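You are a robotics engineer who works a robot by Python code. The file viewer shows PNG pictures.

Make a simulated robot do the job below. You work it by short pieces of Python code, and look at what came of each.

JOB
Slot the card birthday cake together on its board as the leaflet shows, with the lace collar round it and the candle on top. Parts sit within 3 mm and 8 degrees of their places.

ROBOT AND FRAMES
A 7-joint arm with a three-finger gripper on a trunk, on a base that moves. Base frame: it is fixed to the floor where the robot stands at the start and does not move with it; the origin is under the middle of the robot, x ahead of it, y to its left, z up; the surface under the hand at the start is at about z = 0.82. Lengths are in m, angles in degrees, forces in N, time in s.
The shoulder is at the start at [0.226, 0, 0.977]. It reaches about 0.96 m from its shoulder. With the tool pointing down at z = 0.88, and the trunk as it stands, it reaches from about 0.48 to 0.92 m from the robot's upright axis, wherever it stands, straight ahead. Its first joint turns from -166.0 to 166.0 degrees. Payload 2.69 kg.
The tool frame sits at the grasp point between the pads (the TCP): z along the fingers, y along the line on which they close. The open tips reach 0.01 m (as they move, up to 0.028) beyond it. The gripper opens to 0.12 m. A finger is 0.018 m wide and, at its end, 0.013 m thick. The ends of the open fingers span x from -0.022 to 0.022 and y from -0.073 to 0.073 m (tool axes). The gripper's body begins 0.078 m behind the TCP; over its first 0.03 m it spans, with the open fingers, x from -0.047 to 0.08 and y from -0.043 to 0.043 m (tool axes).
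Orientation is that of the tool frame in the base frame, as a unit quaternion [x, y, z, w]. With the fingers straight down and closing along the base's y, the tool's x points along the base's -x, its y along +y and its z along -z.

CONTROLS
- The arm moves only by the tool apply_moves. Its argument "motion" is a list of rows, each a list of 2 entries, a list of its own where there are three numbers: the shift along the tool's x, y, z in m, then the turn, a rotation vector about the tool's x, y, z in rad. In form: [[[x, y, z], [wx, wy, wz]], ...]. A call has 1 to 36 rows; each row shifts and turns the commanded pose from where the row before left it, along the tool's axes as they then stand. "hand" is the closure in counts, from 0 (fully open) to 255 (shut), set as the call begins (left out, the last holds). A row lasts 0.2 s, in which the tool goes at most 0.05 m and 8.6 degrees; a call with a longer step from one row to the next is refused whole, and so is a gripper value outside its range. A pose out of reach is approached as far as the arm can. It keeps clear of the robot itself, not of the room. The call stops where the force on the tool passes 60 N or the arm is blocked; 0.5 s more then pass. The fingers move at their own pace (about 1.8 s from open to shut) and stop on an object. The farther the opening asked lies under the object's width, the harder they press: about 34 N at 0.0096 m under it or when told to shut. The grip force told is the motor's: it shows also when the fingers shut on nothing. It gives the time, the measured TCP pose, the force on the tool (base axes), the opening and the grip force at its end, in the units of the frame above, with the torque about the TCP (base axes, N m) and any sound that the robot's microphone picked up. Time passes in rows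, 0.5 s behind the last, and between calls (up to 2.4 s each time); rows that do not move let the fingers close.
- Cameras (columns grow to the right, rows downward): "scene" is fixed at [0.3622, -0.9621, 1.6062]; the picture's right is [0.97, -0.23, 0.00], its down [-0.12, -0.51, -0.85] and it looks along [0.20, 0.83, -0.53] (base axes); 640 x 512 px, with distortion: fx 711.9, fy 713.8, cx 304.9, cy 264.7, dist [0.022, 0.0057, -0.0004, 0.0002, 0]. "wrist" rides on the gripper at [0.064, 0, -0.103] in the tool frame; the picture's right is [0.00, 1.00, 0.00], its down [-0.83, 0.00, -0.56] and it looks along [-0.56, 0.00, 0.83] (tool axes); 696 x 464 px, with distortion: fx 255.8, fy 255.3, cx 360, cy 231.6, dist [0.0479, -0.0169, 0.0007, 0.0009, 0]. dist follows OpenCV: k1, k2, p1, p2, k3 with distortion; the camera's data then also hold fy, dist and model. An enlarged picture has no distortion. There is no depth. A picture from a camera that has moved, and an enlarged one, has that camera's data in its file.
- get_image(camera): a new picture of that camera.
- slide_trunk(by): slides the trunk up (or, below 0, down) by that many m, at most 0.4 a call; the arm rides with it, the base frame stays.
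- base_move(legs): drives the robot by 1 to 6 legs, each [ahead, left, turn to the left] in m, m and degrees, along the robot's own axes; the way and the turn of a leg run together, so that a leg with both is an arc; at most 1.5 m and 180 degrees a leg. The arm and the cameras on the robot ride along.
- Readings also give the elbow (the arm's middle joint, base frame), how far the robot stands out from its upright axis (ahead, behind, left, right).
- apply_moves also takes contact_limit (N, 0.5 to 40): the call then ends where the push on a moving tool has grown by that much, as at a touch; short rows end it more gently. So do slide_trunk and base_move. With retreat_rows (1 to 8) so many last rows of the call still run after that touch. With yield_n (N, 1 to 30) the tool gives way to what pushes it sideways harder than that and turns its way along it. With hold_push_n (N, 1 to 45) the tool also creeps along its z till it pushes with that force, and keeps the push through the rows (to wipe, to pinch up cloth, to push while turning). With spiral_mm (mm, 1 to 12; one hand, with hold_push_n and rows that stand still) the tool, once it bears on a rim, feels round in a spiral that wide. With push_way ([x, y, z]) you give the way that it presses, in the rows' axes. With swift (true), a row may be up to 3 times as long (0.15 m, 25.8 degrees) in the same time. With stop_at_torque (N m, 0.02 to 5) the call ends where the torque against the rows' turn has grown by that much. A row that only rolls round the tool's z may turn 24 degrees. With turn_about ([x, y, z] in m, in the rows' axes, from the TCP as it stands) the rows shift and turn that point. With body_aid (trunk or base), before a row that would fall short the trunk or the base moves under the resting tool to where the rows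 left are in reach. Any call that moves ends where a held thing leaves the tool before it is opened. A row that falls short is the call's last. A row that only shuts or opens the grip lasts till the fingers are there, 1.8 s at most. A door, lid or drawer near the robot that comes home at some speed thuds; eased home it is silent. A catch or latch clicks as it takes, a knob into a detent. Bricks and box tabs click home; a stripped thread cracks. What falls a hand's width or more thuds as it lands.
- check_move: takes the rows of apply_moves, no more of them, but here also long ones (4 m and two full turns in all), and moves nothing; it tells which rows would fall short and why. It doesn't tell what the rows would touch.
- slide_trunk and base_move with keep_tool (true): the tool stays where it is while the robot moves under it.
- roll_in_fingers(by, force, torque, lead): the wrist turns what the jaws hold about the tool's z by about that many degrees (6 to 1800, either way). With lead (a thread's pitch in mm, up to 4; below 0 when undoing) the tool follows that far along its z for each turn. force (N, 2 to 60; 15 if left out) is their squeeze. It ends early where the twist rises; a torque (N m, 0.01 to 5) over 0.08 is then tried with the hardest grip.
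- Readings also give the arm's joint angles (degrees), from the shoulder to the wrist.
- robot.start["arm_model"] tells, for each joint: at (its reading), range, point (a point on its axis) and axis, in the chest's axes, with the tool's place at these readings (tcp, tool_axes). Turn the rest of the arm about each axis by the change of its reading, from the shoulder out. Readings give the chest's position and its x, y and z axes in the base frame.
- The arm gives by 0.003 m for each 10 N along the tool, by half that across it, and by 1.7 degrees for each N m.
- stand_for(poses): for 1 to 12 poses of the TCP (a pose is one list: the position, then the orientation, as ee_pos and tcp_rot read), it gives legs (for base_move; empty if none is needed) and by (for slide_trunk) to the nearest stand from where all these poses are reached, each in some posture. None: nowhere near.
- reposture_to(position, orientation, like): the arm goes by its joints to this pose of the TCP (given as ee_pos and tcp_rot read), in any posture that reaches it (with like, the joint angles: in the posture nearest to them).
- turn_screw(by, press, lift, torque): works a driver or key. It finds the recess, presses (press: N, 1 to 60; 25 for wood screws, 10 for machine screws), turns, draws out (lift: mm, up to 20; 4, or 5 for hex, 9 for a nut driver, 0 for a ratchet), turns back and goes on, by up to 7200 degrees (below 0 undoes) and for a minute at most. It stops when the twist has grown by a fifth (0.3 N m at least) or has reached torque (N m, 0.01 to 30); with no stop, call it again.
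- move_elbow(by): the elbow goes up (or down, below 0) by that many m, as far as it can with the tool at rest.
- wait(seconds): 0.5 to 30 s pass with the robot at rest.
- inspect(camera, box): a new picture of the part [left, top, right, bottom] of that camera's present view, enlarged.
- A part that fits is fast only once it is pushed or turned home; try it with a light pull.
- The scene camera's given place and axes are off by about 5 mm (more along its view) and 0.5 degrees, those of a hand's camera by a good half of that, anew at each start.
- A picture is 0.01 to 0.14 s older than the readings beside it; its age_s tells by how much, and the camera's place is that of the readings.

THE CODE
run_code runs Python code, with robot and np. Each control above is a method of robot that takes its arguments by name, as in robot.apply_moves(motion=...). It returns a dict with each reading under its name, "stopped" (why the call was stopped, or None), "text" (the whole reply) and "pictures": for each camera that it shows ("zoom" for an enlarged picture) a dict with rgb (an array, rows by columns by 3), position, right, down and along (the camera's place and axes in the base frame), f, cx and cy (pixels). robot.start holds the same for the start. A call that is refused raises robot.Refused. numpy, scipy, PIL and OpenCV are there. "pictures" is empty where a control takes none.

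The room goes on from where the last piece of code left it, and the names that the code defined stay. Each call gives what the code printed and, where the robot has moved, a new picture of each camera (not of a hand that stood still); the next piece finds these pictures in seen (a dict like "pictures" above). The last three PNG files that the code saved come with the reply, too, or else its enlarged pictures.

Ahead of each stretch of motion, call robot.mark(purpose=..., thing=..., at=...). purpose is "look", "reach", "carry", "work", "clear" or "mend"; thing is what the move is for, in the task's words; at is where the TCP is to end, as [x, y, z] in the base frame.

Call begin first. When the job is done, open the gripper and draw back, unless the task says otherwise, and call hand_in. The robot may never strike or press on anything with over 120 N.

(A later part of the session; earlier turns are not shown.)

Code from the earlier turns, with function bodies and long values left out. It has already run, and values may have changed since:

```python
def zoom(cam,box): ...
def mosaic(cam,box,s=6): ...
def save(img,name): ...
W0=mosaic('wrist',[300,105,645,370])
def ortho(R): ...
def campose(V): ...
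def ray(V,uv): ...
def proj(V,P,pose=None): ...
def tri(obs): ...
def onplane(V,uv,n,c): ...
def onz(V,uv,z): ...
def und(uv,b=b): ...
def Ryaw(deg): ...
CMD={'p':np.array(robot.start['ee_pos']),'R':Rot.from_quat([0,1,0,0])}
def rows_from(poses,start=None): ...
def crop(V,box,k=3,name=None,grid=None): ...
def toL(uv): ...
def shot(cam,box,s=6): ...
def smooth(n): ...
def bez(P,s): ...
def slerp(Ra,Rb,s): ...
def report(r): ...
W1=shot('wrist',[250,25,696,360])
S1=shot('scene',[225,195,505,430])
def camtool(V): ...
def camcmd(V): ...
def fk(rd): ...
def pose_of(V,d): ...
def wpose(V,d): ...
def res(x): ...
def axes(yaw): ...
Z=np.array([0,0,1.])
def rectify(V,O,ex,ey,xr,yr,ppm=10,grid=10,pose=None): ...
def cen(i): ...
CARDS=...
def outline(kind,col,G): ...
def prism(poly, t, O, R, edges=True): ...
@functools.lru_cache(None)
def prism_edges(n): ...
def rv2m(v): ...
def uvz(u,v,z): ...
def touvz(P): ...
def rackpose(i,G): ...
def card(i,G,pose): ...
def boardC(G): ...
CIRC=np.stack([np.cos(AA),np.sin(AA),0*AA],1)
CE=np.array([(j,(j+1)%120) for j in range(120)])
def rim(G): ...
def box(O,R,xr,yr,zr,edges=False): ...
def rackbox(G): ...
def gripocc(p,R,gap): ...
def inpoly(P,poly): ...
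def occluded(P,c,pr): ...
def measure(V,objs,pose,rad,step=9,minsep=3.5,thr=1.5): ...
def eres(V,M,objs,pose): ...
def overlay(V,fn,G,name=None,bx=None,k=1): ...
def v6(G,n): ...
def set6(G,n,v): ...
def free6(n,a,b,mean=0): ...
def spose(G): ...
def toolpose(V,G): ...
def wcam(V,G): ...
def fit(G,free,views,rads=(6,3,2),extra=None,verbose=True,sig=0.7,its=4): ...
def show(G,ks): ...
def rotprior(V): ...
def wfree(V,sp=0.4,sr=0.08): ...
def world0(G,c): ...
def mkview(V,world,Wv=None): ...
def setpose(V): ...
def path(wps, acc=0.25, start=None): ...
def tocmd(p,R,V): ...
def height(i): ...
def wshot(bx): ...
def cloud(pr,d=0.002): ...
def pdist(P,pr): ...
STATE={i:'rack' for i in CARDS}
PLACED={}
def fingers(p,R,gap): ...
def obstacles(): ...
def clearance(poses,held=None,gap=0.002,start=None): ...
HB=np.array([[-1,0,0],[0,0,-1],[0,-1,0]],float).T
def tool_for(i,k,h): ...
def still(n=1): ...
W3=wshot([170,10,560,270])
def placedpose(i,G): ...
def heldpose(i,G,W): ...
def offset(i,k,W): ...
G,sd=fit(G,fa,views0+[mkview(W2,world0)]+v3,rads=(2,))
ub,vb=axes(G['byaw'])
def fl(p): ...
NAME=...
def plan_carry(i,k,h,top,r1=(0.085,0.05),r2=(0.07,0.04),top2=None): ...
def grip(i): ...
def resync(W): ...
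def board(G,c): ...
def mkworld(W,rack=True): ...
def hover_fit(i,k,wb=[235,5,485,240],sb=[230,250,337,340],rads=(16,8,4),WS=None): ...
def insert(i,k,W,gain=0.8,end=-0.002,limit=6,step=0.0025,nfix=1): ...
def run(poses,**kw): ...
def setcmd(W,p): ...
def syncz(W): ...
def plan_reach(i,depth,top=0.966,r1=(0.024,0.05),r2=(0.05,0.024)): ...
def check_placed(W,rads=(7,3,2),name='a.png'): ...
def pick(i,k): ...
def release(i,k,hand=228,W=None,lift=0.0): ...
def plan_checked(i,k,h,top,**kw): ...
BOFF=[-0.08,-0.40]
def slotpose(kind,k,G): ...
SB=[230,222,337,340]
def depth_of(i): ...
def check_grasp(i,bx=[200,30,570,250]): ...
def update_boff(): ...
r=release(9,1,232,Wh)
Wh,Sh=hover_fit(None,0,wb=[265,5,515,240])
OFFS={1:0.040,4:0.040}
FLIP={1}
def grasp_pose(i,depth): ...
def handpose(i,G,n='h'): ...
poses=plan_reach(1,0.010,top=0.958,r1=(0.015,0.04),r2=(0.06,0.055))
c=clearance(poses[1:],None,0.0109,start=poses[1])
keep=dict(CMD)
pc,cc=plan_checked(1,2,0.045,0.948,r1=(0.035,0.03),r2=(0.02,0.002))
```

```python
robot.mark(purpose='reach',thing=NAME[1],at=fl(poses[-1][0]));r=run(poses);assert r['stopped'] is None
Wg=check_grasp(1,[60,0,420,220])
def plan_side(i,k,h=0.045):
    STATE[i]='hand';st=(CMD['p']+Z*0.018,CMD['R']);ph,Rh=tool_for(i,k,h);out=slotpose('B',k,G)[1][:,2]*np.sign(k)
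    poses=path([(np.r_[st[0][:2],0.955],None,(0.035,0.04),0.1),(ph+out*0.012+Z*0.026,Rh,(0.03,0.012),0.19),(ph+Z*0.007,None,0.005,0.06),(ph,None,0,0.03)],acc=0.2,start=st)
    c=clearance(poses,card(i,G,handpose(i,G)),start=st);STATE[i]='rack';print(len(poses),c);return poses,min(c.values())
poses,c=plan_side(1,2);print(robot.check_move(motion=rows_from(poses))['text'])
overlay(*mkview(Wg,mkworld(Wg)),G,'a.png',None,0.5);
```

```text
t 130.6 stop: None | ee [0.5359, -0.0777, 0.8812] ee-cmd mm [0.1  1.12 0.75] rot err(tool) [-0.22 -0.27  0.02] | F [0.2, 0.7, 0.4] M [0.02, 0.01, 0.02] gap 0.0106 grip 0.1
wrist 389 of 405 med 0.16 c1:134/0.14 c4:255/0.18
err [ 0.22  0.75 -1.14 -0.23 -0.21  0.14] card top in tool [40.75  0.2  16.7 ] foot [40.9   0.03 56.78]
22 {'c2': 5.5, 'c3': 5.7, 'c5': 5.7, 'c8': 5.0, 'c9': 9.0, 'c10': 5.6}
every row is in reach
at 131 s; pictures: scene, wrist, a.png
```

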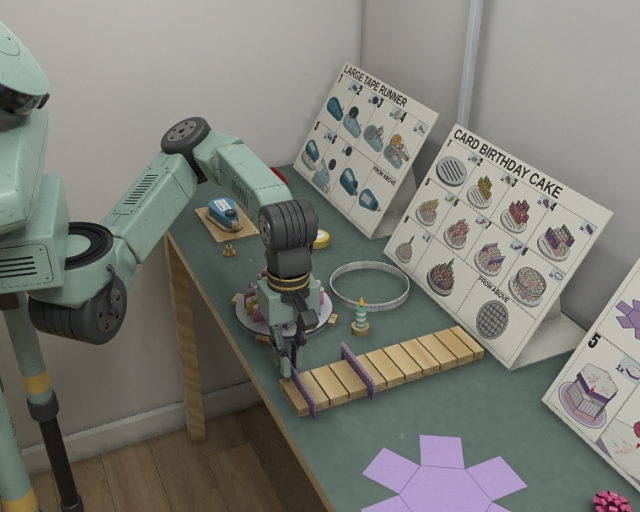

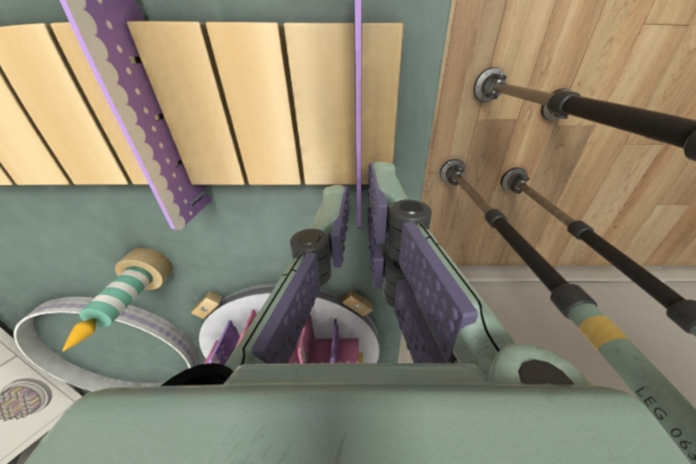

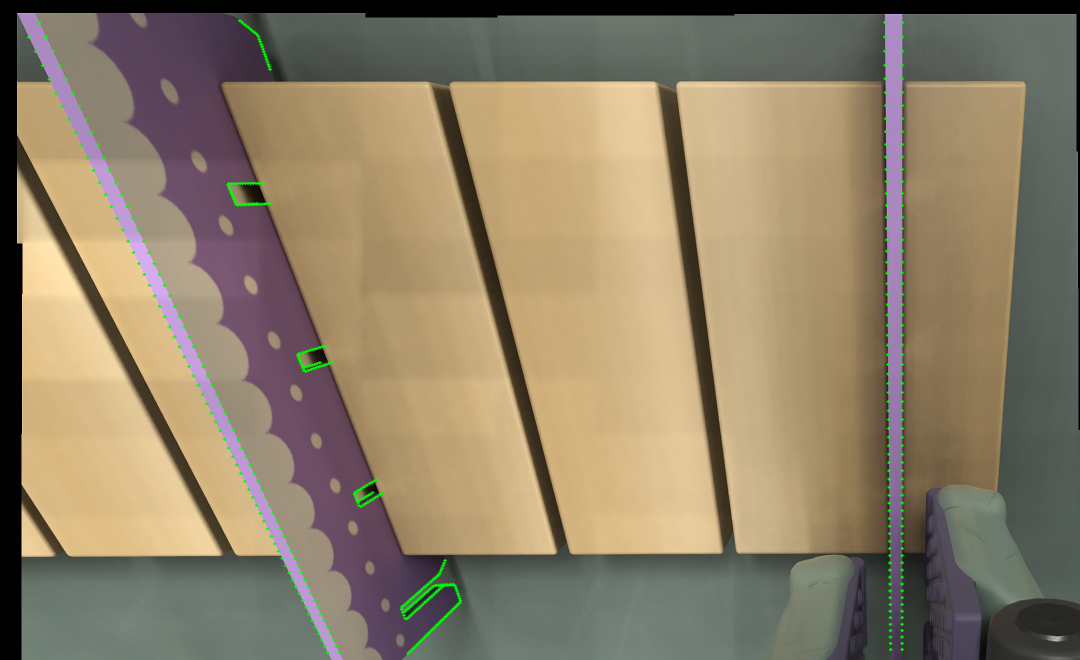

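```python
Wcand=Wg
pick(1,2)
r=run(poses+poses[-1:]);assert r['stopped'] is None
Wh,Sh=hover_fit(1,2,wb=[170,0,430,215],sb=[230,240,337,340])
```

```text
t 131.3 stop: None | ee [0.5356, -0.0778, 0.8812] ee-cmd mm [-0.2   1.02  0.75] rot err(tool) [ 0.25 -0.06  0.09] | F [-1.1, -0.6, -0.9] M [0.0, -0.02, -0.02] gap 0.0022 grip 30.5
t 132.7 stop: None | ee [0.5362, -0.0778, 0.8989] ee-cmd mm [0.4  1.02 0.45] rot err(tool) [0.4  0.12 0.09] | F [0.9, 0.3, -0.5] M [0.0, -0.02, 0.01] gap 0.0022 grip 31.0
t 137.3 stop: None | ee [0.5367, 0.0662, 0.9338] ee-cmd mm [-0.46  0.97  1.5 ] rot err(tool) [0.11 0.1  0.03] | F [0.1, 0.8, -0.4] M [-0.02, 0.03, 0.0] gap 0.0022 grip 30.7
wrist 2643 of 2771 med 0.12 c1:100/0.14 c2:128/0.12 c3:74/0.10 c5:389/0.16 c6:369/0.14 c7:347/0.12 c8:418/0.12 c9:343/0.09 c10:253/0.09 board:70/0.03 rim:152/0.22
scene 593 of 748 med 0.09 c1:102/0.04 c2:58/0.09 c3:38/0.11 c5:44/0.09 c6:40/0.10 c7:34/0.09 c8:48/0.12 c9:86/0.09 c10:58/0.11 board:35/0.06 rim:50/0.12
bu=579.89 bv=7.12 byaw=11.17
8 0 [-0.54  0.04  0.34  0.29  0.02  0.04]
10 1 [-0.52  0.05  0.33  0.25  0.01  0.06]
5 -1 [-0.57  0.03  0.34  0.23  0.02  0.03]
3 2 [-0.51  0.03  0.37  0.11 -0.    0.05]
2 -2 [-0.57  0.07  0.32  0.79 -0.05 -0.01]
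6 0 [ 0.3   0.07 -0.24  0.17 -0.22 -0.03]
7 -1 [ 0.29 -0.   -0.38  0.39 -0.18 -0.01]
9 1 [ 0.22  0.09 -0.01  0.05 -0.04  0.01]
tool err [-1.01  0.36 -0.24  0.02  0.13  0.14] in hand [40.65 -0.29 56.13  0.11 -0.   -0.32]
card vs slot: along,up,across mm [-1.04 45.5  -0.66]  lean,yaw,pitch deg [ 0.03  0.17 -0.09]
at 137 s; pictures: scene, wrist, a.png
```

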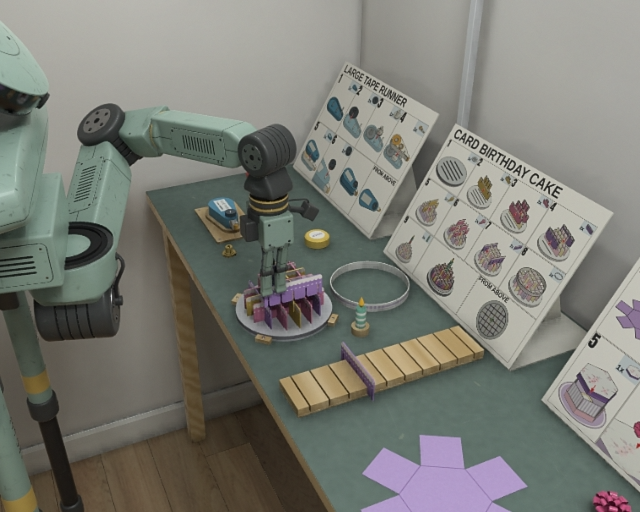

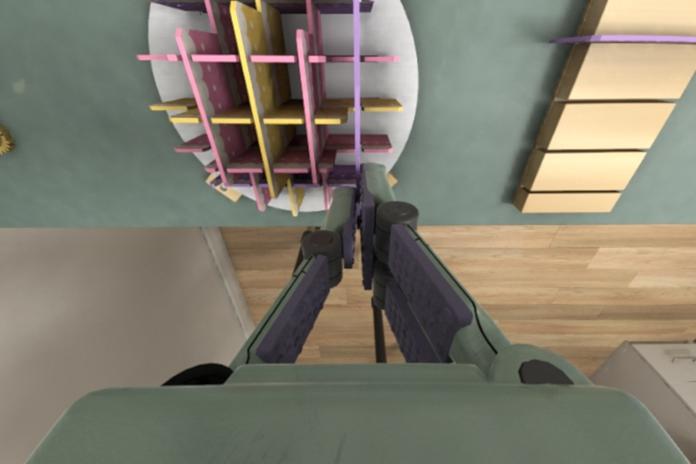

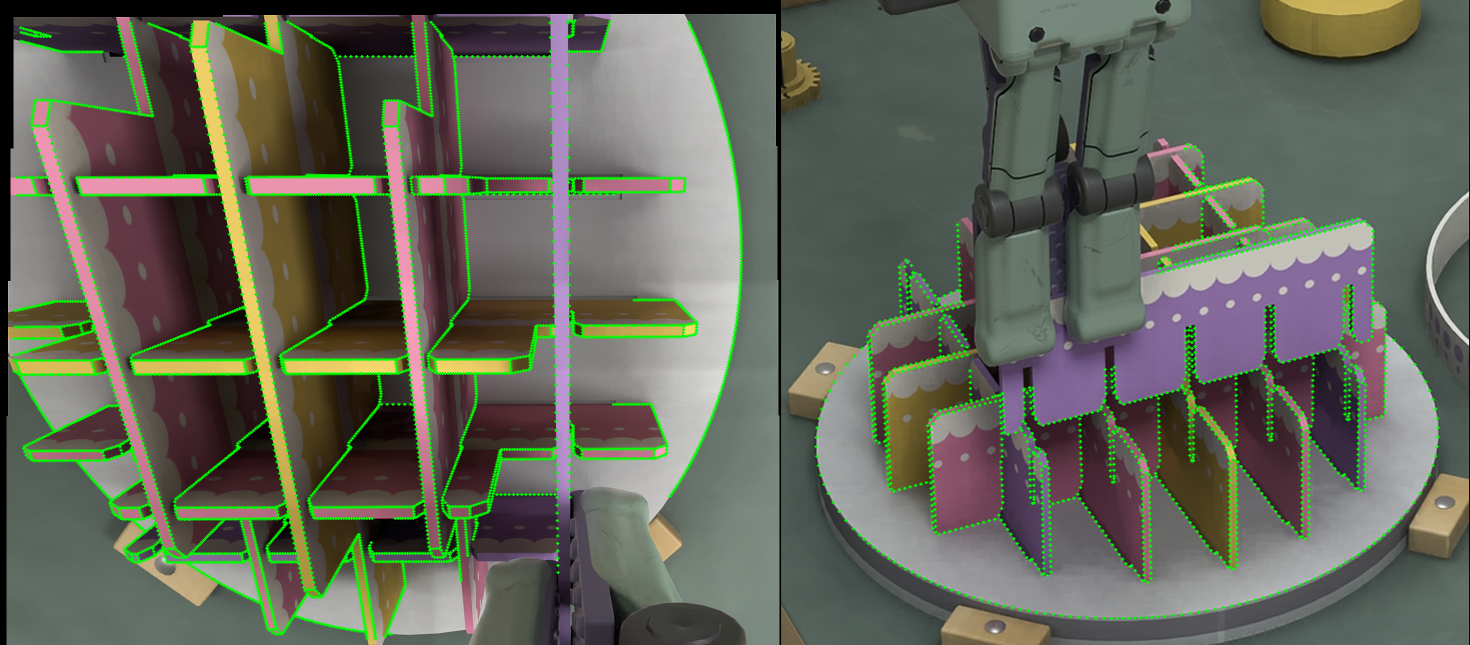

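```python
robot.mark(purpose='work',thing=NAME[1],at=fl(tool_for(1,2,depth_of(1)+0.002)[0]))
r=insert(1,2,Wh,gain=0.75,step=0.0035,nfix=1,limit=4,end=depth_of(1)+0.002);assert r['stopped'] is None and abs(r['contact_force'][2])<2.5
r=release(1,2,233,Wh)
set6(G,'p1_',[0,0,0,0,0,0])
Wh,Sh=hover_fit(None,0,wb=[150,0,440,235])
```

```text
t 139.7 stop: None | ee [0.5385, 0.0656, 0.9013] ee-cmd mm [0.48 0.71 0.55] rot err(tool) [0.11 0.1  0.15] | F [-0.1, 0.2, 0.4] M [0.02, 0.03, 0.04] gap 0.0022 grip 30.3
t 140.3 stop: None | ee [0.5385, 0.0657, 0.901] ee-cmd mm [0.48 0.81 0.25] rot err(tool) [0.11 0.1  0.15] | F [0.3, -0.1, 0.7] M [0.02, 0.03, -0.01] gap 0.0098 grip 0.0
wrist 2305 of 2592 med 0.15 c1:135/0.15 c2:101/0.14 c3:24/0.05 c5:385/0.14 c6:343/0.17 c7:224/0.17 c8:409/0.12 c9:327/0.11 c10:175/0.30 board:48/0.06 rim:134/0.24
scene 603 of 697 med 0.1 c1:95/0.08 c2:46/0.12 c3:53/0.07 c5:35/0.06 c6:60/0.11 c7:35/0.09 c8:53/0.07 c9:79/0.06 c10:84/0.20 board:12/0.06 rim:51/0.14
bu=579.99 bv=7.15 byaw=11.18
8 0 [-0.56  0.05  0.38  1.34  0.05  0.06]
10 1 [-0.54  0.08  0.51  1.12  0.06  0.07]
5 -1 [-0.6   0.04  0.4   1.31  0.04  0.04]
3 2 [-0.51  0.07  0.41  1.12  0.01  0.03]
2 -2 [-0.56  0.04  0.4   1.27  0.02  0.03]
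6 0 [ 0.44  0.05 -0.16  0.07 -0.15 -0.04]
7 -1 [ 0.52 -0.09 -0.3  -0.01 -0.09 -0.04]
9 1 [ 0.46  0.04  0.05  0.07 -0.01 -0.01]
1 2 [ 0.07  0.09 -0.49  0.68  0.02 -0.03]
tool err [ 0.31  0.05 -0.43  0.01  0.12  0.21]
at 140 s; pictures: scene, wrist, a.png
```

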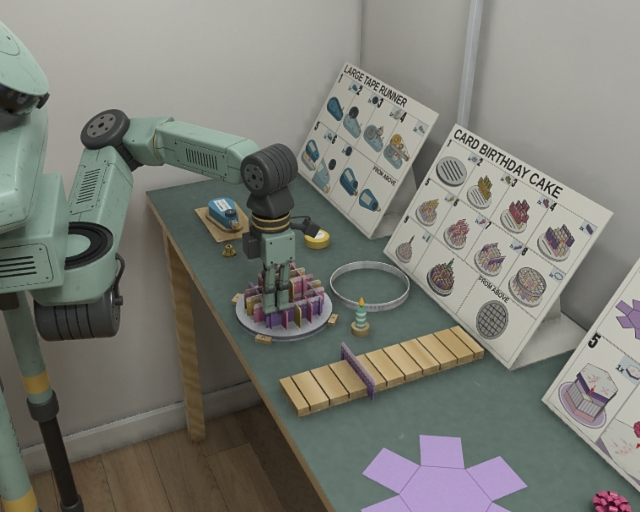

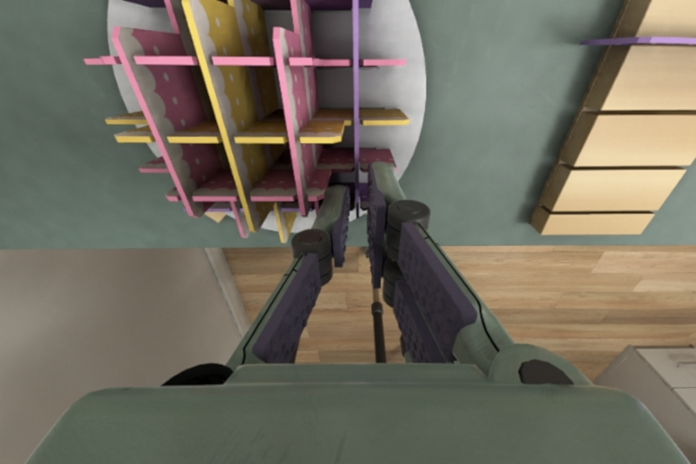

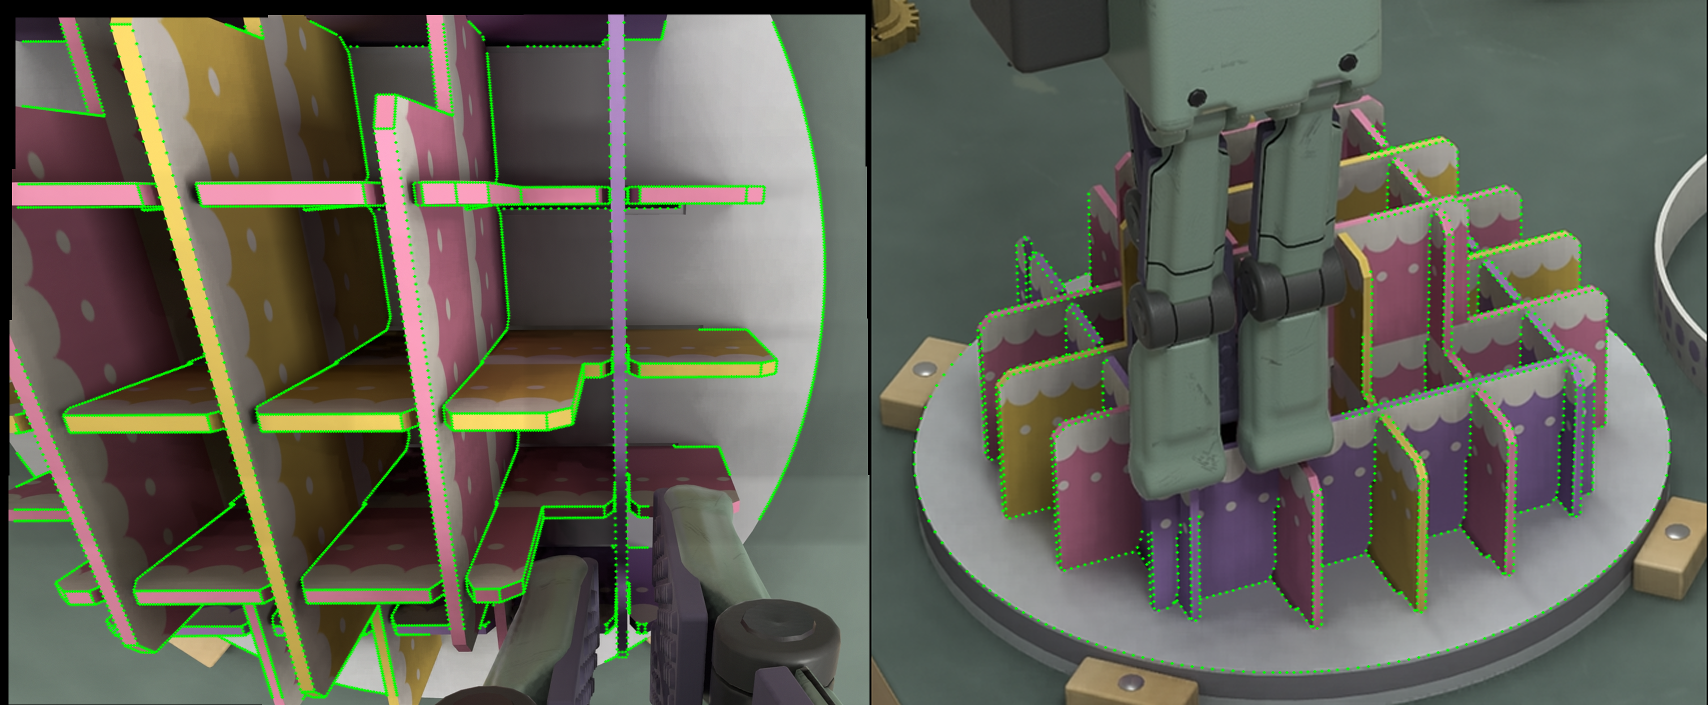

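```python
update_boff()
pg,Rg=grasp_pose(4,0.009);p0=CMD['p']
poses=path([(p0+Z*0.05-vb*0.004,None,(0.022,0.03),0.08),(np.r_[pg[:2],0.925],Rg,(0.04,0.022),0.19),(pg,None,0,0.06)],acc=0.2)
c=clearance(poses[1:],None,0.0109,start=poses[1]);print(len(poses),c);assert min(c.values())>4
robot.mark(purpose='reach',thing=NAME[4],at=fl(pg));r=run(poses);assert r['stopped'] is None
def rackblocks(G):
    u,v=axes(G['ryaw']);O=uvz(G['ru'],G['rv'],G['rt']);X=[];E=[]
    for j in range(9):
        n=len(X);X+=[O+1e-3*(u*(G['rp']*(j+.5)+a*(G['rp']/2-1.5))+v*b*G['rw']) for a,b in[(-1,-1),(1,-1),(1,1),(-1,1)]];E+=[(n+q,n+(q+1)%4) for q in range(4)]
    return dict(X=np.array(X),E=np.array(E))
Wg=wshot([230,0,600,365]);Sg=shot('scene',[230,250,400,410]);w=mkworld(Wg);vs=[mkview(Wg,w)]
g,sd=fit(G,wfree(Wg,.7,.01),vs,rads=(14,7,4));g,sd=fit(g,wfree(Wg,.7,.08),vs,rads=(4,3,2));G.update(g)
p,R=toolpose(Wg,G);O,Rc=rackpose(4,G);o=(O-p)@R*1e3;print(v6(G,Wg['id']),o);set6(G,'h4_',[o[0],-0.1,o[2],0.1,0,0])
overlay(*vs[0],G,'a.png',None,0.4);
```

```text
BOFF [0.8450910404245227, -0.5596470713642027]
23 {'c1': 17.4, 'c2': 17.3, 'c4': 4.4, 'c5': 7.4, 'c9': 6.1}
t 145.3 stop: None | ee [0.6367, -0.0571, 0.883] ee-cmd mm [0.84 1.88 1.55] rot err(tool) [-0.02  0.16  0.18] | F [0.8, 0.7, -0.6] M [-0.02, 0.0, 0.0] gap 0.0098 grip 0.0
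wrist 195 of 204 med 0.14 c3:6/0.41 c4:148/0.12 c10:18/0.74 rim:23/0.13
wrist 195 of 204 med 0.11 c3:6/0.32 c4:148/0.10 c10:18/0.72 rim:23/0.11
[0.4349 0.4363 0.5835 0.1052 0.1253 0.1084] [40.2138  0.5448 59.7503]
at 145 s; pictures: scene, wrist, a.png
```

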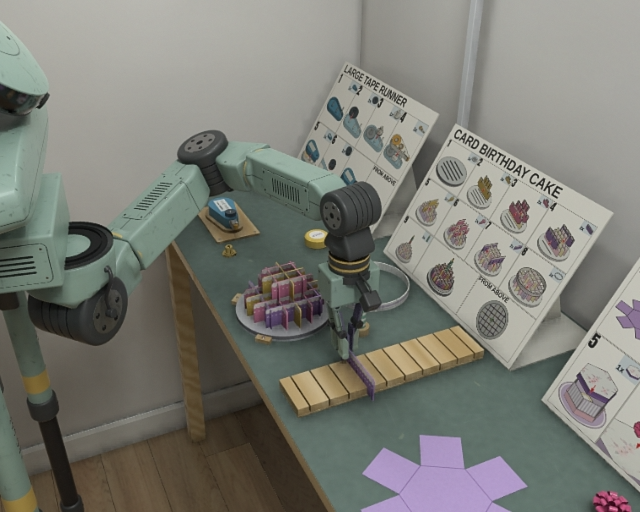

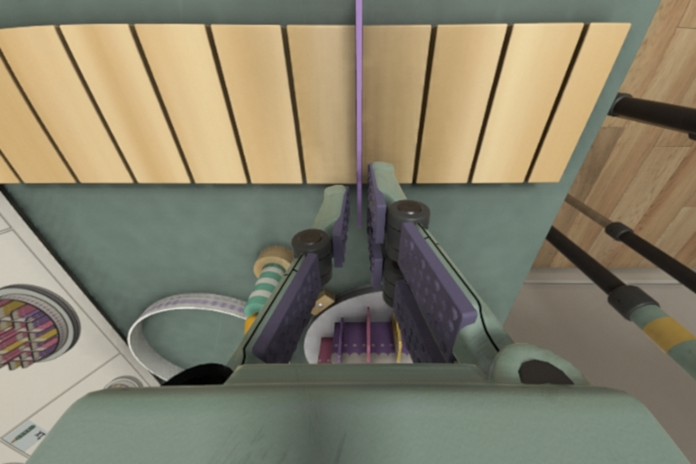

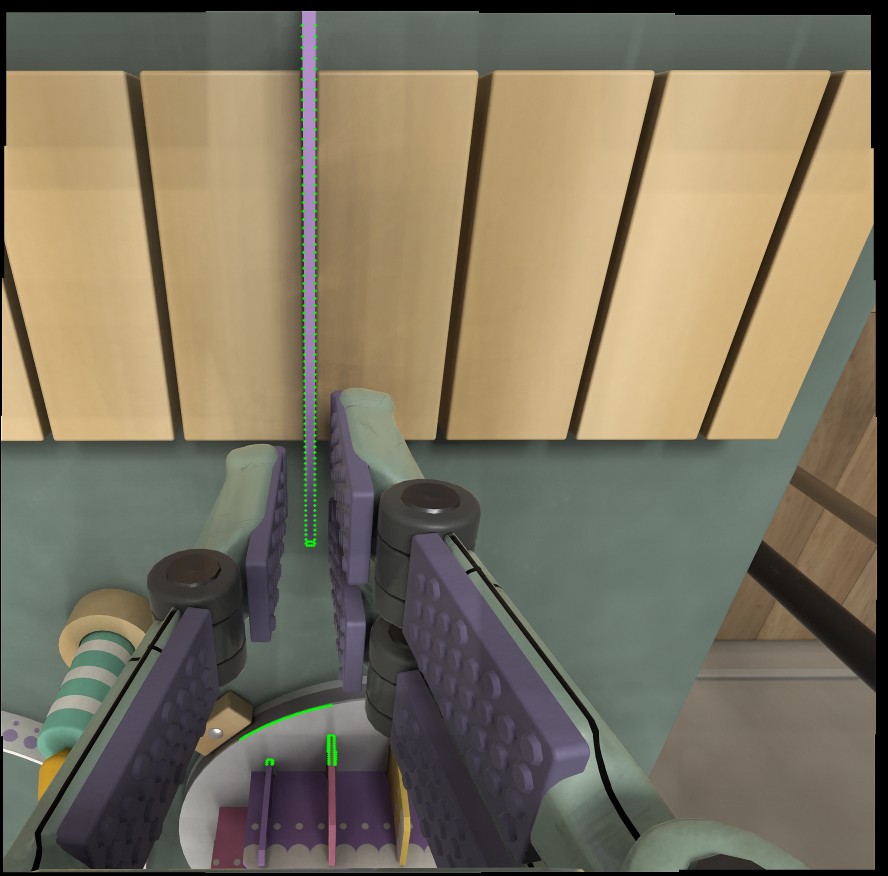

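```python
def set_boff(u,v):
    for j in PLACED:
        if CARDS[j][0]=='B': G['p%d_0'%j]-=u-BOFF[0];G['p%d_2'%j]+=v-BOFF[1]
    BOFF[:]=[u,v]
set_boff(0.2,-0.5)
STATE[4]='hand';st=(CMD['p']+Z*0.018,CMD['R']);ph,Rh=tool_for(4,-2,0.045)
poses=path([(np.r_[st[0][:2],0.983],None,(0.065,0.06),0.1),(np.r_[(ph+vb*0.007)[:2],0.992],Rh,(0.04,0.022),0.19),(ph+Z*0.007,None,0.005,0.06),(ph,None,0,0.03)],acc=0.2,start=st)
c=clearance(poses,card(4,G,handpose(4,G)),start=st);STATE[4]='rack';print(len(poses),c);assert min(c.values())>4.5
t=robot.check_move(motion=rows_from(poses))['text'];print(t);assert 'every row' in t
pick(4,-2)
r=run(poses+poses[-1:]);assert r['stopped'] is None
Wh,Sh=hover_fit(4,-2,wb=[170,0,430,215],sb=[230,240,337,340])
```

```text
25 {'c2': 5.4, 'c3': 5.4, 'c5': 5.3, 'c7': 8.9, 'c8': 5.1, 'c10': 5.3}
every row is in reach
t 146.3 stop: None | ee [0.6366, -0.0572, 0.883] ee-cmd mm [0.74 1.78 1.55] rot err(tool) [-0.09  0.07  0.18] | F [-0.8, -0.3, -0.4] M [0.01, 0.01, -0.03] gap 0.0021 grip 30.2
t 147.7 stop: None | ee [0.6372, -0.057, 0.9015] ee-cmd mm [1.34 1.98 2.05] rot err(tool) [-0.02  0.16  0.18] | F [1.4, -0.1, 0.3] M [0.0, -0.01, 0.0] gap 0.0021 grip 30.2
t 153.1 stop: None | ee [0.5993, 0.1771, 0.937] ee-cmd mm [1.52 2.01 1.88] rot err(tool) [-0.12 -0.14 -0.18] | F [0.5, -0.7, -0.2] M [0.01, 0.02, 0.01] gap 0.0021 grip 30.6
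wrist 1988 of 3100 med 0.16 c1:105/0.12 c2:106/0.10 c3:68/0.25 c4:87/0.09 c5:150/0.08 c6:315/0.17 c7:295/0.10 c8:234/0.18 c9:298/0.12 c10:205/0.34 board:43/1.13 rim:82/2.06
scene 999 of 1214 med 0.1 c1:128/0.07 c2:75/0.10 c3:53/0.18 c4:72/0.06 c5:99/0.09 c6:106/0.09 c7:82/0.10 c8:97/0.11 c9:133/0.10 c10:91/0.12 board:12/0.17 rim:51/0.30
bu=579.85 bv=7.19 byaw=11.28
8 0 [-0.61  0.09  0.63  1.25 -0.1   0.02]
10 1 [-0.47  0.19  0.61  1.24 -0.03  0.16]
5 -1 [-0.52  0.05  0.66  1.2  -0.1   0.07]
3 2 [-0.43  0.04  0.58  1.3  -0.09  0.12]
2 -2 [-0.61 -0.04  0.47  1.41 -0.1  -0.05]
6 0 [ 0.77  0.03  0.02 -0.05 -0.32  0.05]
7 -1 [ 0.56 -0.01 -0.14 -0.04 -0.24  0.03]
9 1 [ 0.74  0.04  0.18 -0.   -0.18  0.05]
1 2 [ 0.35  0.1  -0.48  0.78 -0.13  0.08]
tool err [-0.14  0.48  0.63 -0.07 -0.16 -0.03] in hand [39.83 -0.34 59.28  0.2   0.08 -0.24]
card vs slot: along,up,across mm [ 0.72 45.99 -0.26]  lean,yaw,pitch deg [-0.03  0.17  0.08]
at 153 s; pictures: scene, wrist, a.png
```

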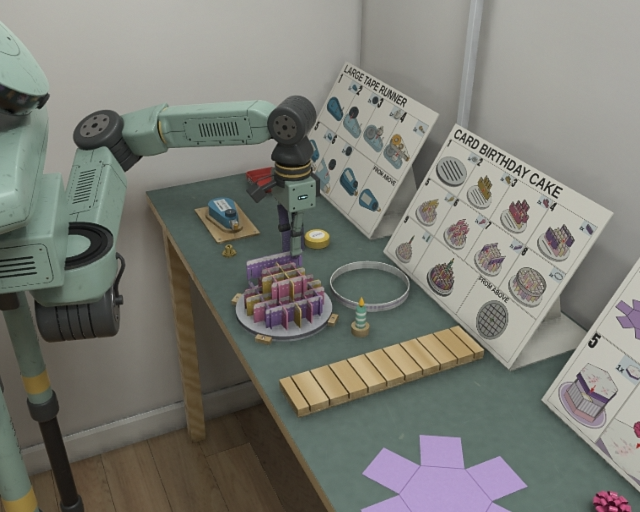

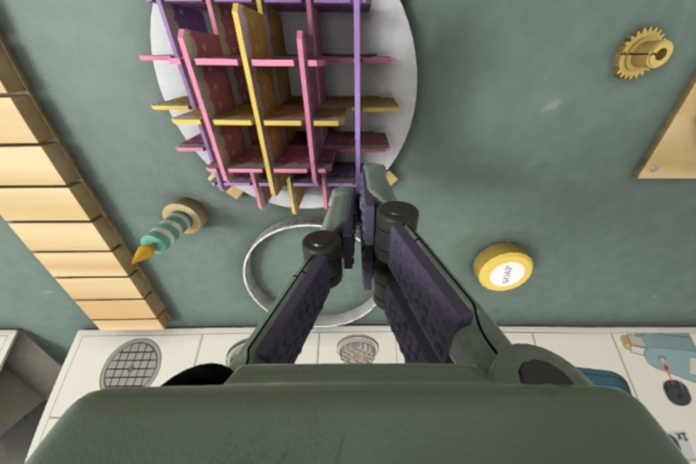

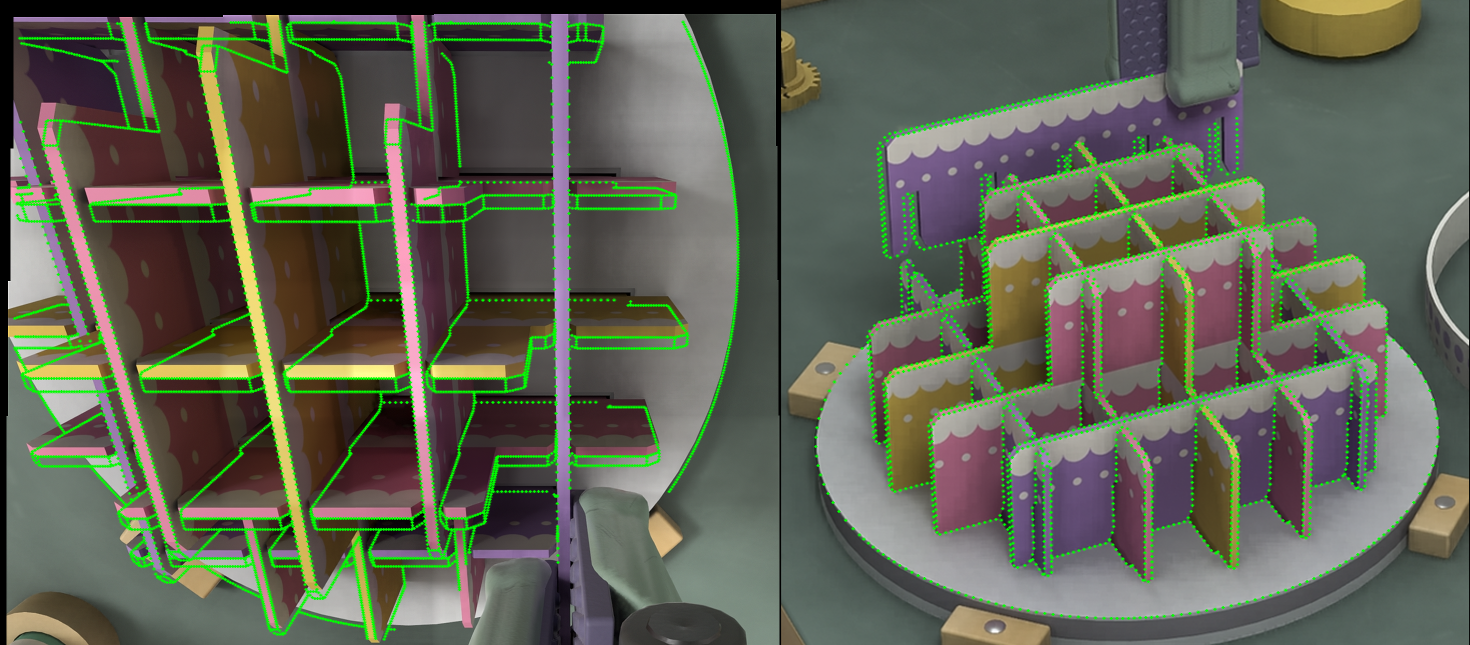

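```python
G.update(bu=579.99,bv=7.15,byaw=11.18)
for j,d in {8:[-.56,.05,.38,1.34,.05,.06],10:[-.54,.08,.45,1.2,.06,.07],5:[-.6,.04,.4,1.31,.04,.04],3:[-.51,.07,.41,1.12,0,.03],2:[-.56,.04,.4,1.27,.02,.03],6:[.67,.05,-.16,.07,-.15,0],7:[.75,0,-.3,0,-.09,0],9:[.69,.04,.05,.07,0,0],1:[.3,.09,-.49,.68,0,0]}.items(): set6(G,'p%d_'%j,d)
set6(G,'h4_',[40.2,-0.3,59.5,0.15,0,-0.24])
def multistart(W,w):
    best=None;r0=(np.array(W['read']['ee_pos'])-W['cmd'][0])*1e3-[0.3,0.6,1.2]
    for d in [r0,(0,0,0),r0+[1.2,0,0],r0-[1.2,0,0],r0+[0,1.2,0],r0-[0,1.2,0]]:
        g=dict(G);set6(g,W['id'],np.r_[d,rotprior(W)]);v=mkview(W,w)
        g,sd=fit(g,wfree(W,2,.01),[v],rads=(12,6),verbose=False,its=2);g,sd=fit(g,wfree(W,2,.1),[v],rads=(4,3),verbose=False,its=2)
        sc=(np.abs(W['M']['r'])<1).sum()
        if best is None or sc>best[0]: best=(sc,g)
    G.update(best[1])
def hover_fit(i,k,wb=[235,5,485,240],sb=[230,250,337,340],WS=None):
    W,S=WS or (wshot(wb),shot('scene',sb));w=mkworld(W,False);multistart(W,w);vs=[mkview(W,w),mkview(S,w,W)]
    f=wfree(W,2,.3);f.update(bu=(None,.15),bv=(None,.15),byaw=(None,.15))
    if i: f.update(free6('h%d_'%i,.5,.3,None))
    for j in PLACED: f.update(free6('p%d_'%j,.15,.15,None));f['p%d_3'%j]=(None,1)
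    g,sd=fit(G,f,vs,rads=(4,3,2));G.update(g);show(G,['bu','bv','byaw'])
    for j in PLACED: print(j,PLACED[j],v6(G,'p%d_'%j).round(2))
    if i: offset(i,k,W)
    else: print('tool err',v6(G,W['id']).round(2))
    a=overlay(*vs[0],G,None,None,0.5);b=overlay(*vs[1],G,None,None,a.shape[0]/S['rgb'].shape[0]);h=min(len(a),len(b));save(np.hstack([a[:h],b[:h]]),'a.png')
    return W,S
Wh,Sh=hover_fit(4,-2,WS=(Wh,Sh))
Wr=shot('wrist',[120,185,400,335]);Wr['id']=Wh['id']
```

```text
wrist 2872 of 2978 med 0.12 c1:130/0.11 c2:108/0.07 c3:126/0.12 c4:87/0.08 c5:326/0.16 c6:380/0.13 c7:337/0.09 c8:418/0.11 c9:350/0.09 c10:382/0.14 board:82/0.10 rim:146/0.25
scene 1009 of 1210 med 0.07 c1:127/0.06 c2:75/0.08 c3:53/0.07 c4:82/0.04 c5:99/0.06 c6:106/0.09 c7:82/0.06 c8:98/0.09 c9:133/0.08 c10:91/0.09 board:12/0.07 rim:51/0.17
bu=579.99 bv=7.09 byaw=11.18
8 0 [-0.48  0.05  0.42  1.33  0.03  0.01]
10 1 [-0.45  0.06  0.42  1.32  0.04  0.02]
5 -1 [-0.51  0.03  0.42  1.3   0.04  0.  ]
3 2 [-0.45  0.04  0.44  1.16 -0.04  0.  ]
2 -2 [-0.46  0.05  0.41  1.21  0.02 -0.  ]
6 0 [ 0.69  0.01 -0.2   0.01 -0.16  0.02]
7 -1 [ 0.67 -0.02 -0.35  0.01 -0.1   0.  ]
9 1 [ 0.7  -0.   -0.02  0.04 -0.01  0.01]
1 2 [ 0.33  0.04 -0.68  0.8   0.03  0.03]
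tool err [ 1.96  0.9   0.54 -0.13 -0.03 -0.06] in hand [39.87 -0.41 59.28  0.31  0.01 -0.24]
card vs slot: along,up,across mm [ 2.48 45.99 -0.35]  lean,yaw,pitch deg [-0.08  0.3   0.03]
at 153 s; pictures: a.png
```

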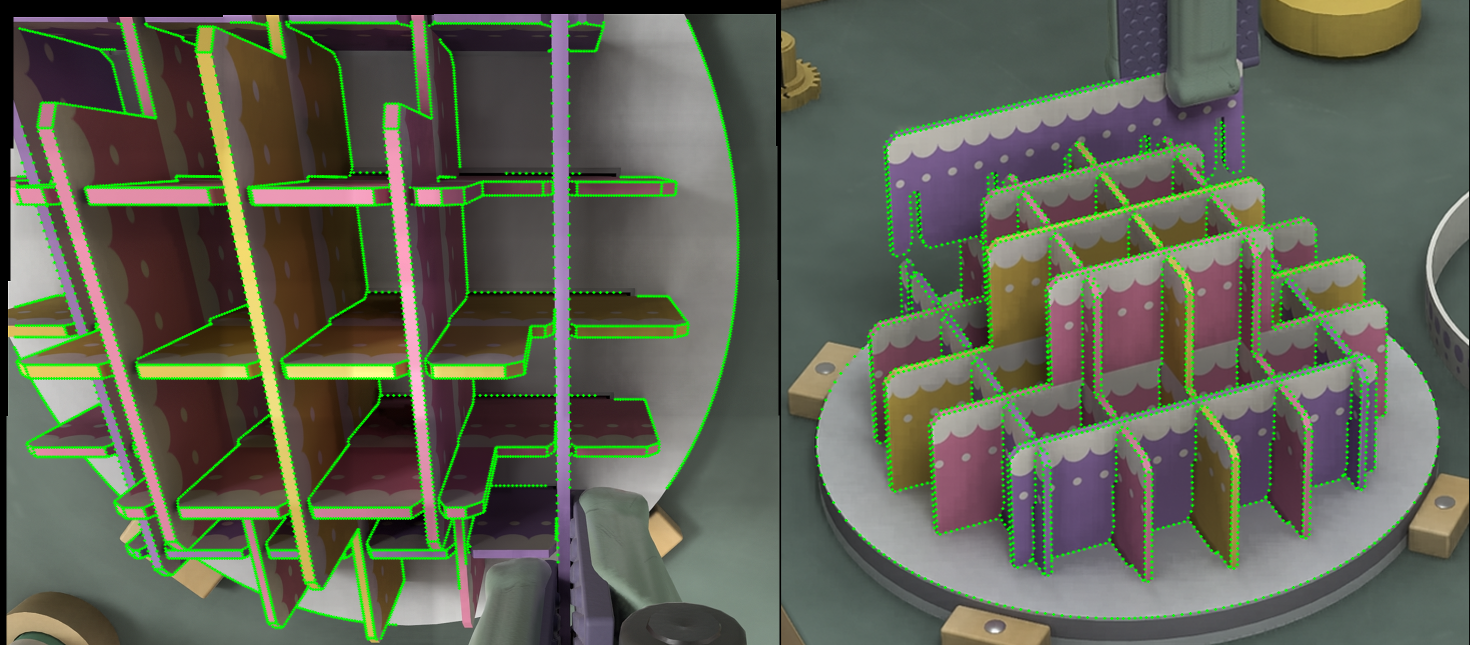

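```python
Wh4=Wh
robot.mark(purpose='work',thing=NAME[4],at=fl(tool_for(4,-2,depth_of(4)+0.002)[0]))
r=insert(4,-2,Wh,gain=0.72,step=0.0035,nfix=1,limit=4,end=depth_of(4)+0.0025);assert r['stopped'] is None and abs(r['contact_force'][2])<2.5
Wh,Sh=hover_fit(4,-2,wb=[150,0,440,235])
```

```text
t 155.6 stop: None | ee [0.5975, 0.1758, 0.9013] ee-cmd mm [1.42 1.3  0.87] rot err(tool) [-0.12 -0.14 -0.18] | F [-0.3, 0.2, 0.7] M [0.01, 0.0, 0.0] gap 0.0021 grip 30.5
wrist 2501 of 2588 med 0.12 c1:24/1.06 c2:15/0.07 c3:98/0.11 c4:80/0.08 c5:346/0.09 c6:354/0.14 c7:329/0.14 c8:413/0.09 c9:250/0.16 c10:398/0.14 board:60/0.07 rim:134/0.28
scene 932 of 1101 med 0.09 c1:128/0.05 c2:69/0.06 c3:51/0.07 c4:20/0.10 c5:92/0.14 c6:106/0.09 c7:82/0.08 c8:98/0.12 c9:133/0.12 c10:91/0.07 board:12/0.09 rim:50/0.20
bu=579.98 bv=7.06 byaw=11.20
8 0 [-0.42 -0.02  0.25 -0.04  0.13 -0.01]
10 1 [-0.41 -0.03  0.28 -0.06  0.15  0.01]
5 -1 [-0.42 -0.05  0.23  0.01  0.16  0.  ]
3 2 [-0.41 -0.01  0.36 -0.14  0.11 -0.01]
2 -2 [-0.43  0.04  0.33 -0.12  0.12 -0.04]
6 0 [ 0.4  -0.03 -0.25 -0.01 -0.19  0.02]
7 -1 [ 0.34 -0.04 -0.37  0.01 -0.1   0.01]
9 1 [ 0.44 -0.03 -0.09  0.03 -0.03  0.02]
1 2 [ 0.26  0.11 -0.7   0.89 -0.02  0.04]
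tool err [ 1.49  0.64  0.76 -0.05 -0.1  -0.05] in hand [40.15 -0.4  59.31  0.29 -0.05 -0.22]
card vs slot: along,up,across mm [-0.   11.44  0.1 ]  lean,yaw,pitch deg [-0.14  0.25  0.15]
at 156 s; pictures: scene, wrist, a.png
```

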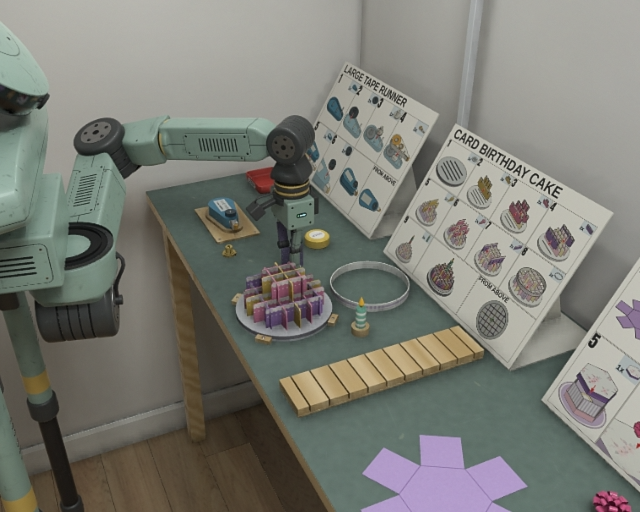

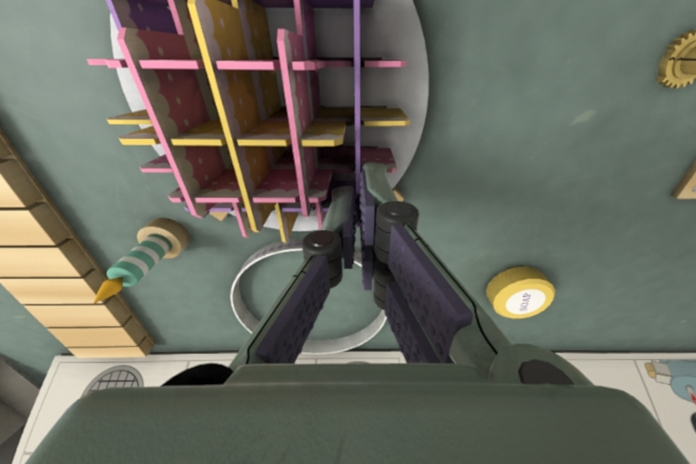

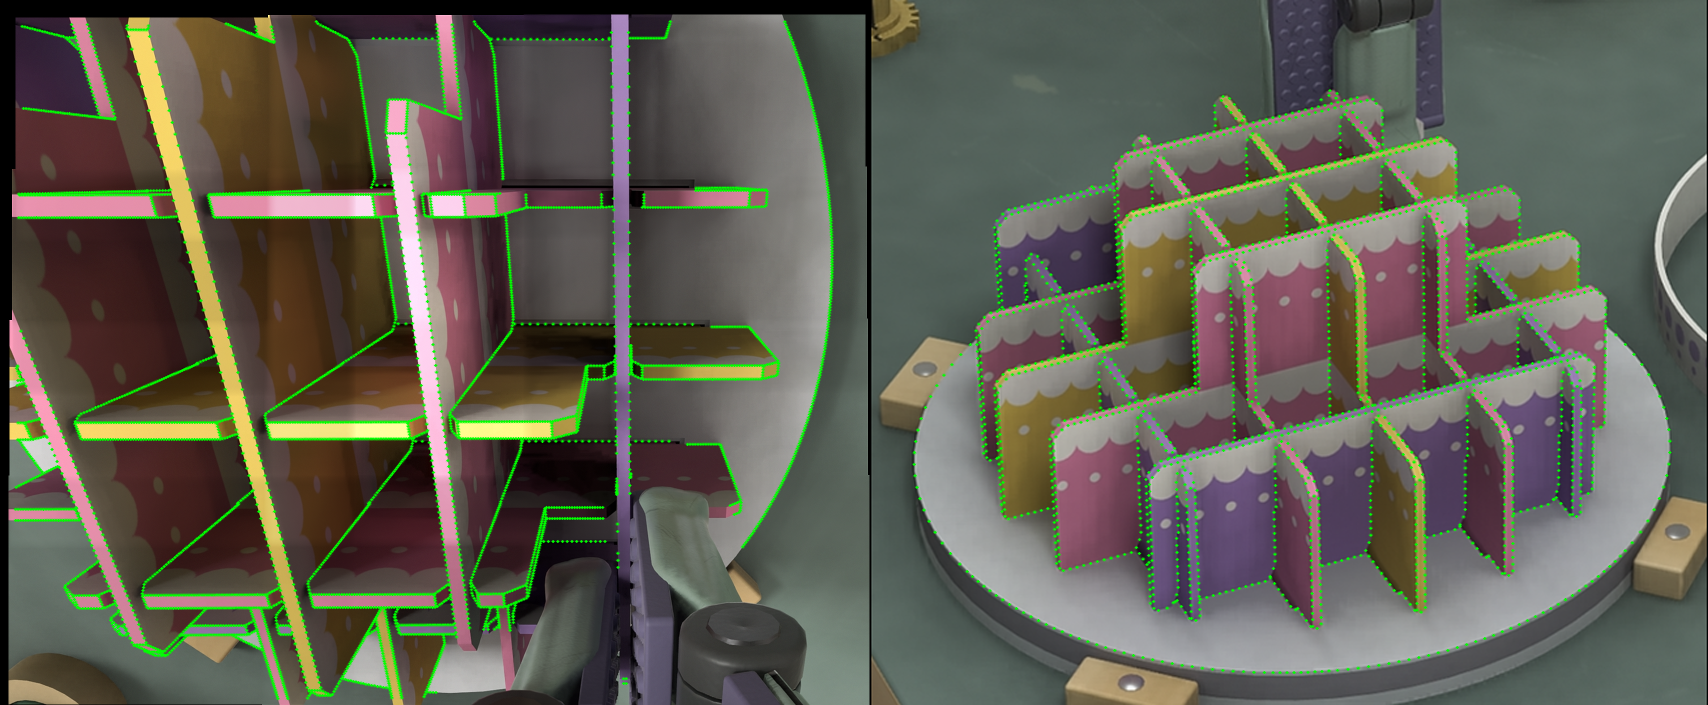

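```python
r=release(4,-2,233,Wh)
set6(G,'p4_',[0,0,0,0,0,0])
Wh,Sh=hover_fit(None,0,wb=[150,0,440,235])
Wr2=shot('wrist',[85,205,400,360]);Wr2['id']=Wh['id'];Sr=shot('scene',[318,252,425,340])
for V in(S1,W0,W1,Wr,Wr2,Sr,W3): setpose(V)
# collar model
a=onz(S1,(632,520),0.834);b=onz(S1,(1105,535),0.834);print(touvz((a+b)/2),np.linalg.norm(a-b))
G.update(Ri=75.5,Rt=1.5,Rh=16.0);c=touvz((onz(S1,(860,398),0.834)+onz(S1,(875,656),0.834))/2);print(c);set6(G,'ring_',[c[0],c[1],818,0,0,0])
def ringobjs(G,O,R,c):
    ri,ro,h=G['Ri']*1e-3,(G['Ri']+G['Rt'])*1e-3,G['Rh']*1e-3
    X=np.vstack([CIRC*ri+Z*h,CIRC*ro+Z*h,CIRC*ri,CIRC*ro])@R.T+O
    d=c-RING0-CIRC*0.076;d[:,2]=0;s=(d*CIRC).sum(1)/np.linalg.norm(c-RING0)
    return dict(X=X,E=np.vstack([CE,CE+120,CE[s<-0.3]+240,CE[s>0.2]+360]))
def ringtable(G): d=v6(G,'ring_');return uvz(*d[:3]),rv2m(d[3:])
RING0=ringtable(G)[0]
wr=lambda G,c:{'ring':ringobjs(G,*ringtable(G),c)}
vs=[mkview(Sr,wr,Wh),mkview(W1,wr),mkview(W3,wr),mkview(Wr,wr),mkview(Wr2,wr)]
f={k:(None,3) for k in['ring_0','ring_1','ring_2','Ri','Rh']};f['Rt']=(None,.5)
g,sd=fit(G,f,vs,rads=(16,10,6,4,3,2));show(g,f)
save(np.hstack([overlay(*vs[0],g,None,(0,0,640,500),1.4),overlay(*vs[4],g,None,(850,200,1850,900),1)]),'a.png')
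```

```text
t 156.2 stop: None | ee [0.5976, 0.1758, 0.9013] ee-cmd mm [1.52 1.3  0.87] rot err(tool) [-0.12 -0.14 -0.18] | F [0.4, 0.4, -0.1] M [0.01, 0.0, -0.06] gap 0.0099 grip 0.0
wrist 2458 of 2656 med 0.13 c1:24/0.10 c2:13/0.06 c3:92/0.12 c4:109/0.13 c5:306/0.12 c6:351/0.14 c7:314/0.13 c8:419/0.12 c9:248/0.15 c10:383/0.13 board:66/0.12 rim:133/0.27
scene 940 of 1096 med 0.08 c1:127/0.04 c2:71/0.08 c3:51/0.06 c4:20/0.05 c5:100/0.08 c6:106/0.09 c7:82/0.07 c8:98/0.09 c9:133/0.09 c10:91/0.09 board:12/0.12 rim:49/0.18
bu=579.99 bv=7.06 byaw=11.21
8 0 [-0.44  0.05  0.25 -0.05  0.14  0.02]
10 1 [-0.42  0.03  0.25 -0.03  0.15  0.05]
5 -1 [-0.43  0.03  0.26 -0.06  0.15  0.03]
3 2 [-0.43  0.04  0.31 -0.08  0.13  0.03]
2 -2 [-0.46  0.08  0.29 -0.08  0.12 -0.04]
6 0 [ 0.35  0.02 -0.22  0.01 -0.19  0.01]
7 -1 [ 0.3  -0.01 -0.33  0.02 -0.1  -0.  ]
9 1 [ 0.43 -0.   -0.06  0.06 -0.04  0.  ]
1 2 [ 0.29  0.07 -0.74  0.87  0.03 -0.  ]
4 -2 [ 0.27  0.04 -0.01 -0.08 -0.22  0.04]
tool err [ 1.61  0.58  0.76 -0.07 -0.07 -0.06]
[760.8595   4.4339 834.    ] 0.15347224445526977
[762.5393   7.8828 834.    ]
scene 66 of 175 med 0.15 ring:66/0.15
wrist 70 of 70 med 0.09 ring:70/0.09
wrist 317 of 317 med 0.12 ring:317/0.12
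wrist 71 of 71 med 0.12 ring:71/0.12
wrist 36 of 36 med 0.19 ring:36/0.19
ring_0=762.40 ring_1=7.44 ring_2=818.43 Ri=75.48 Rh=15.97 Rt=1.61
at 156 s; pictures: scene, wrist, a.png
```

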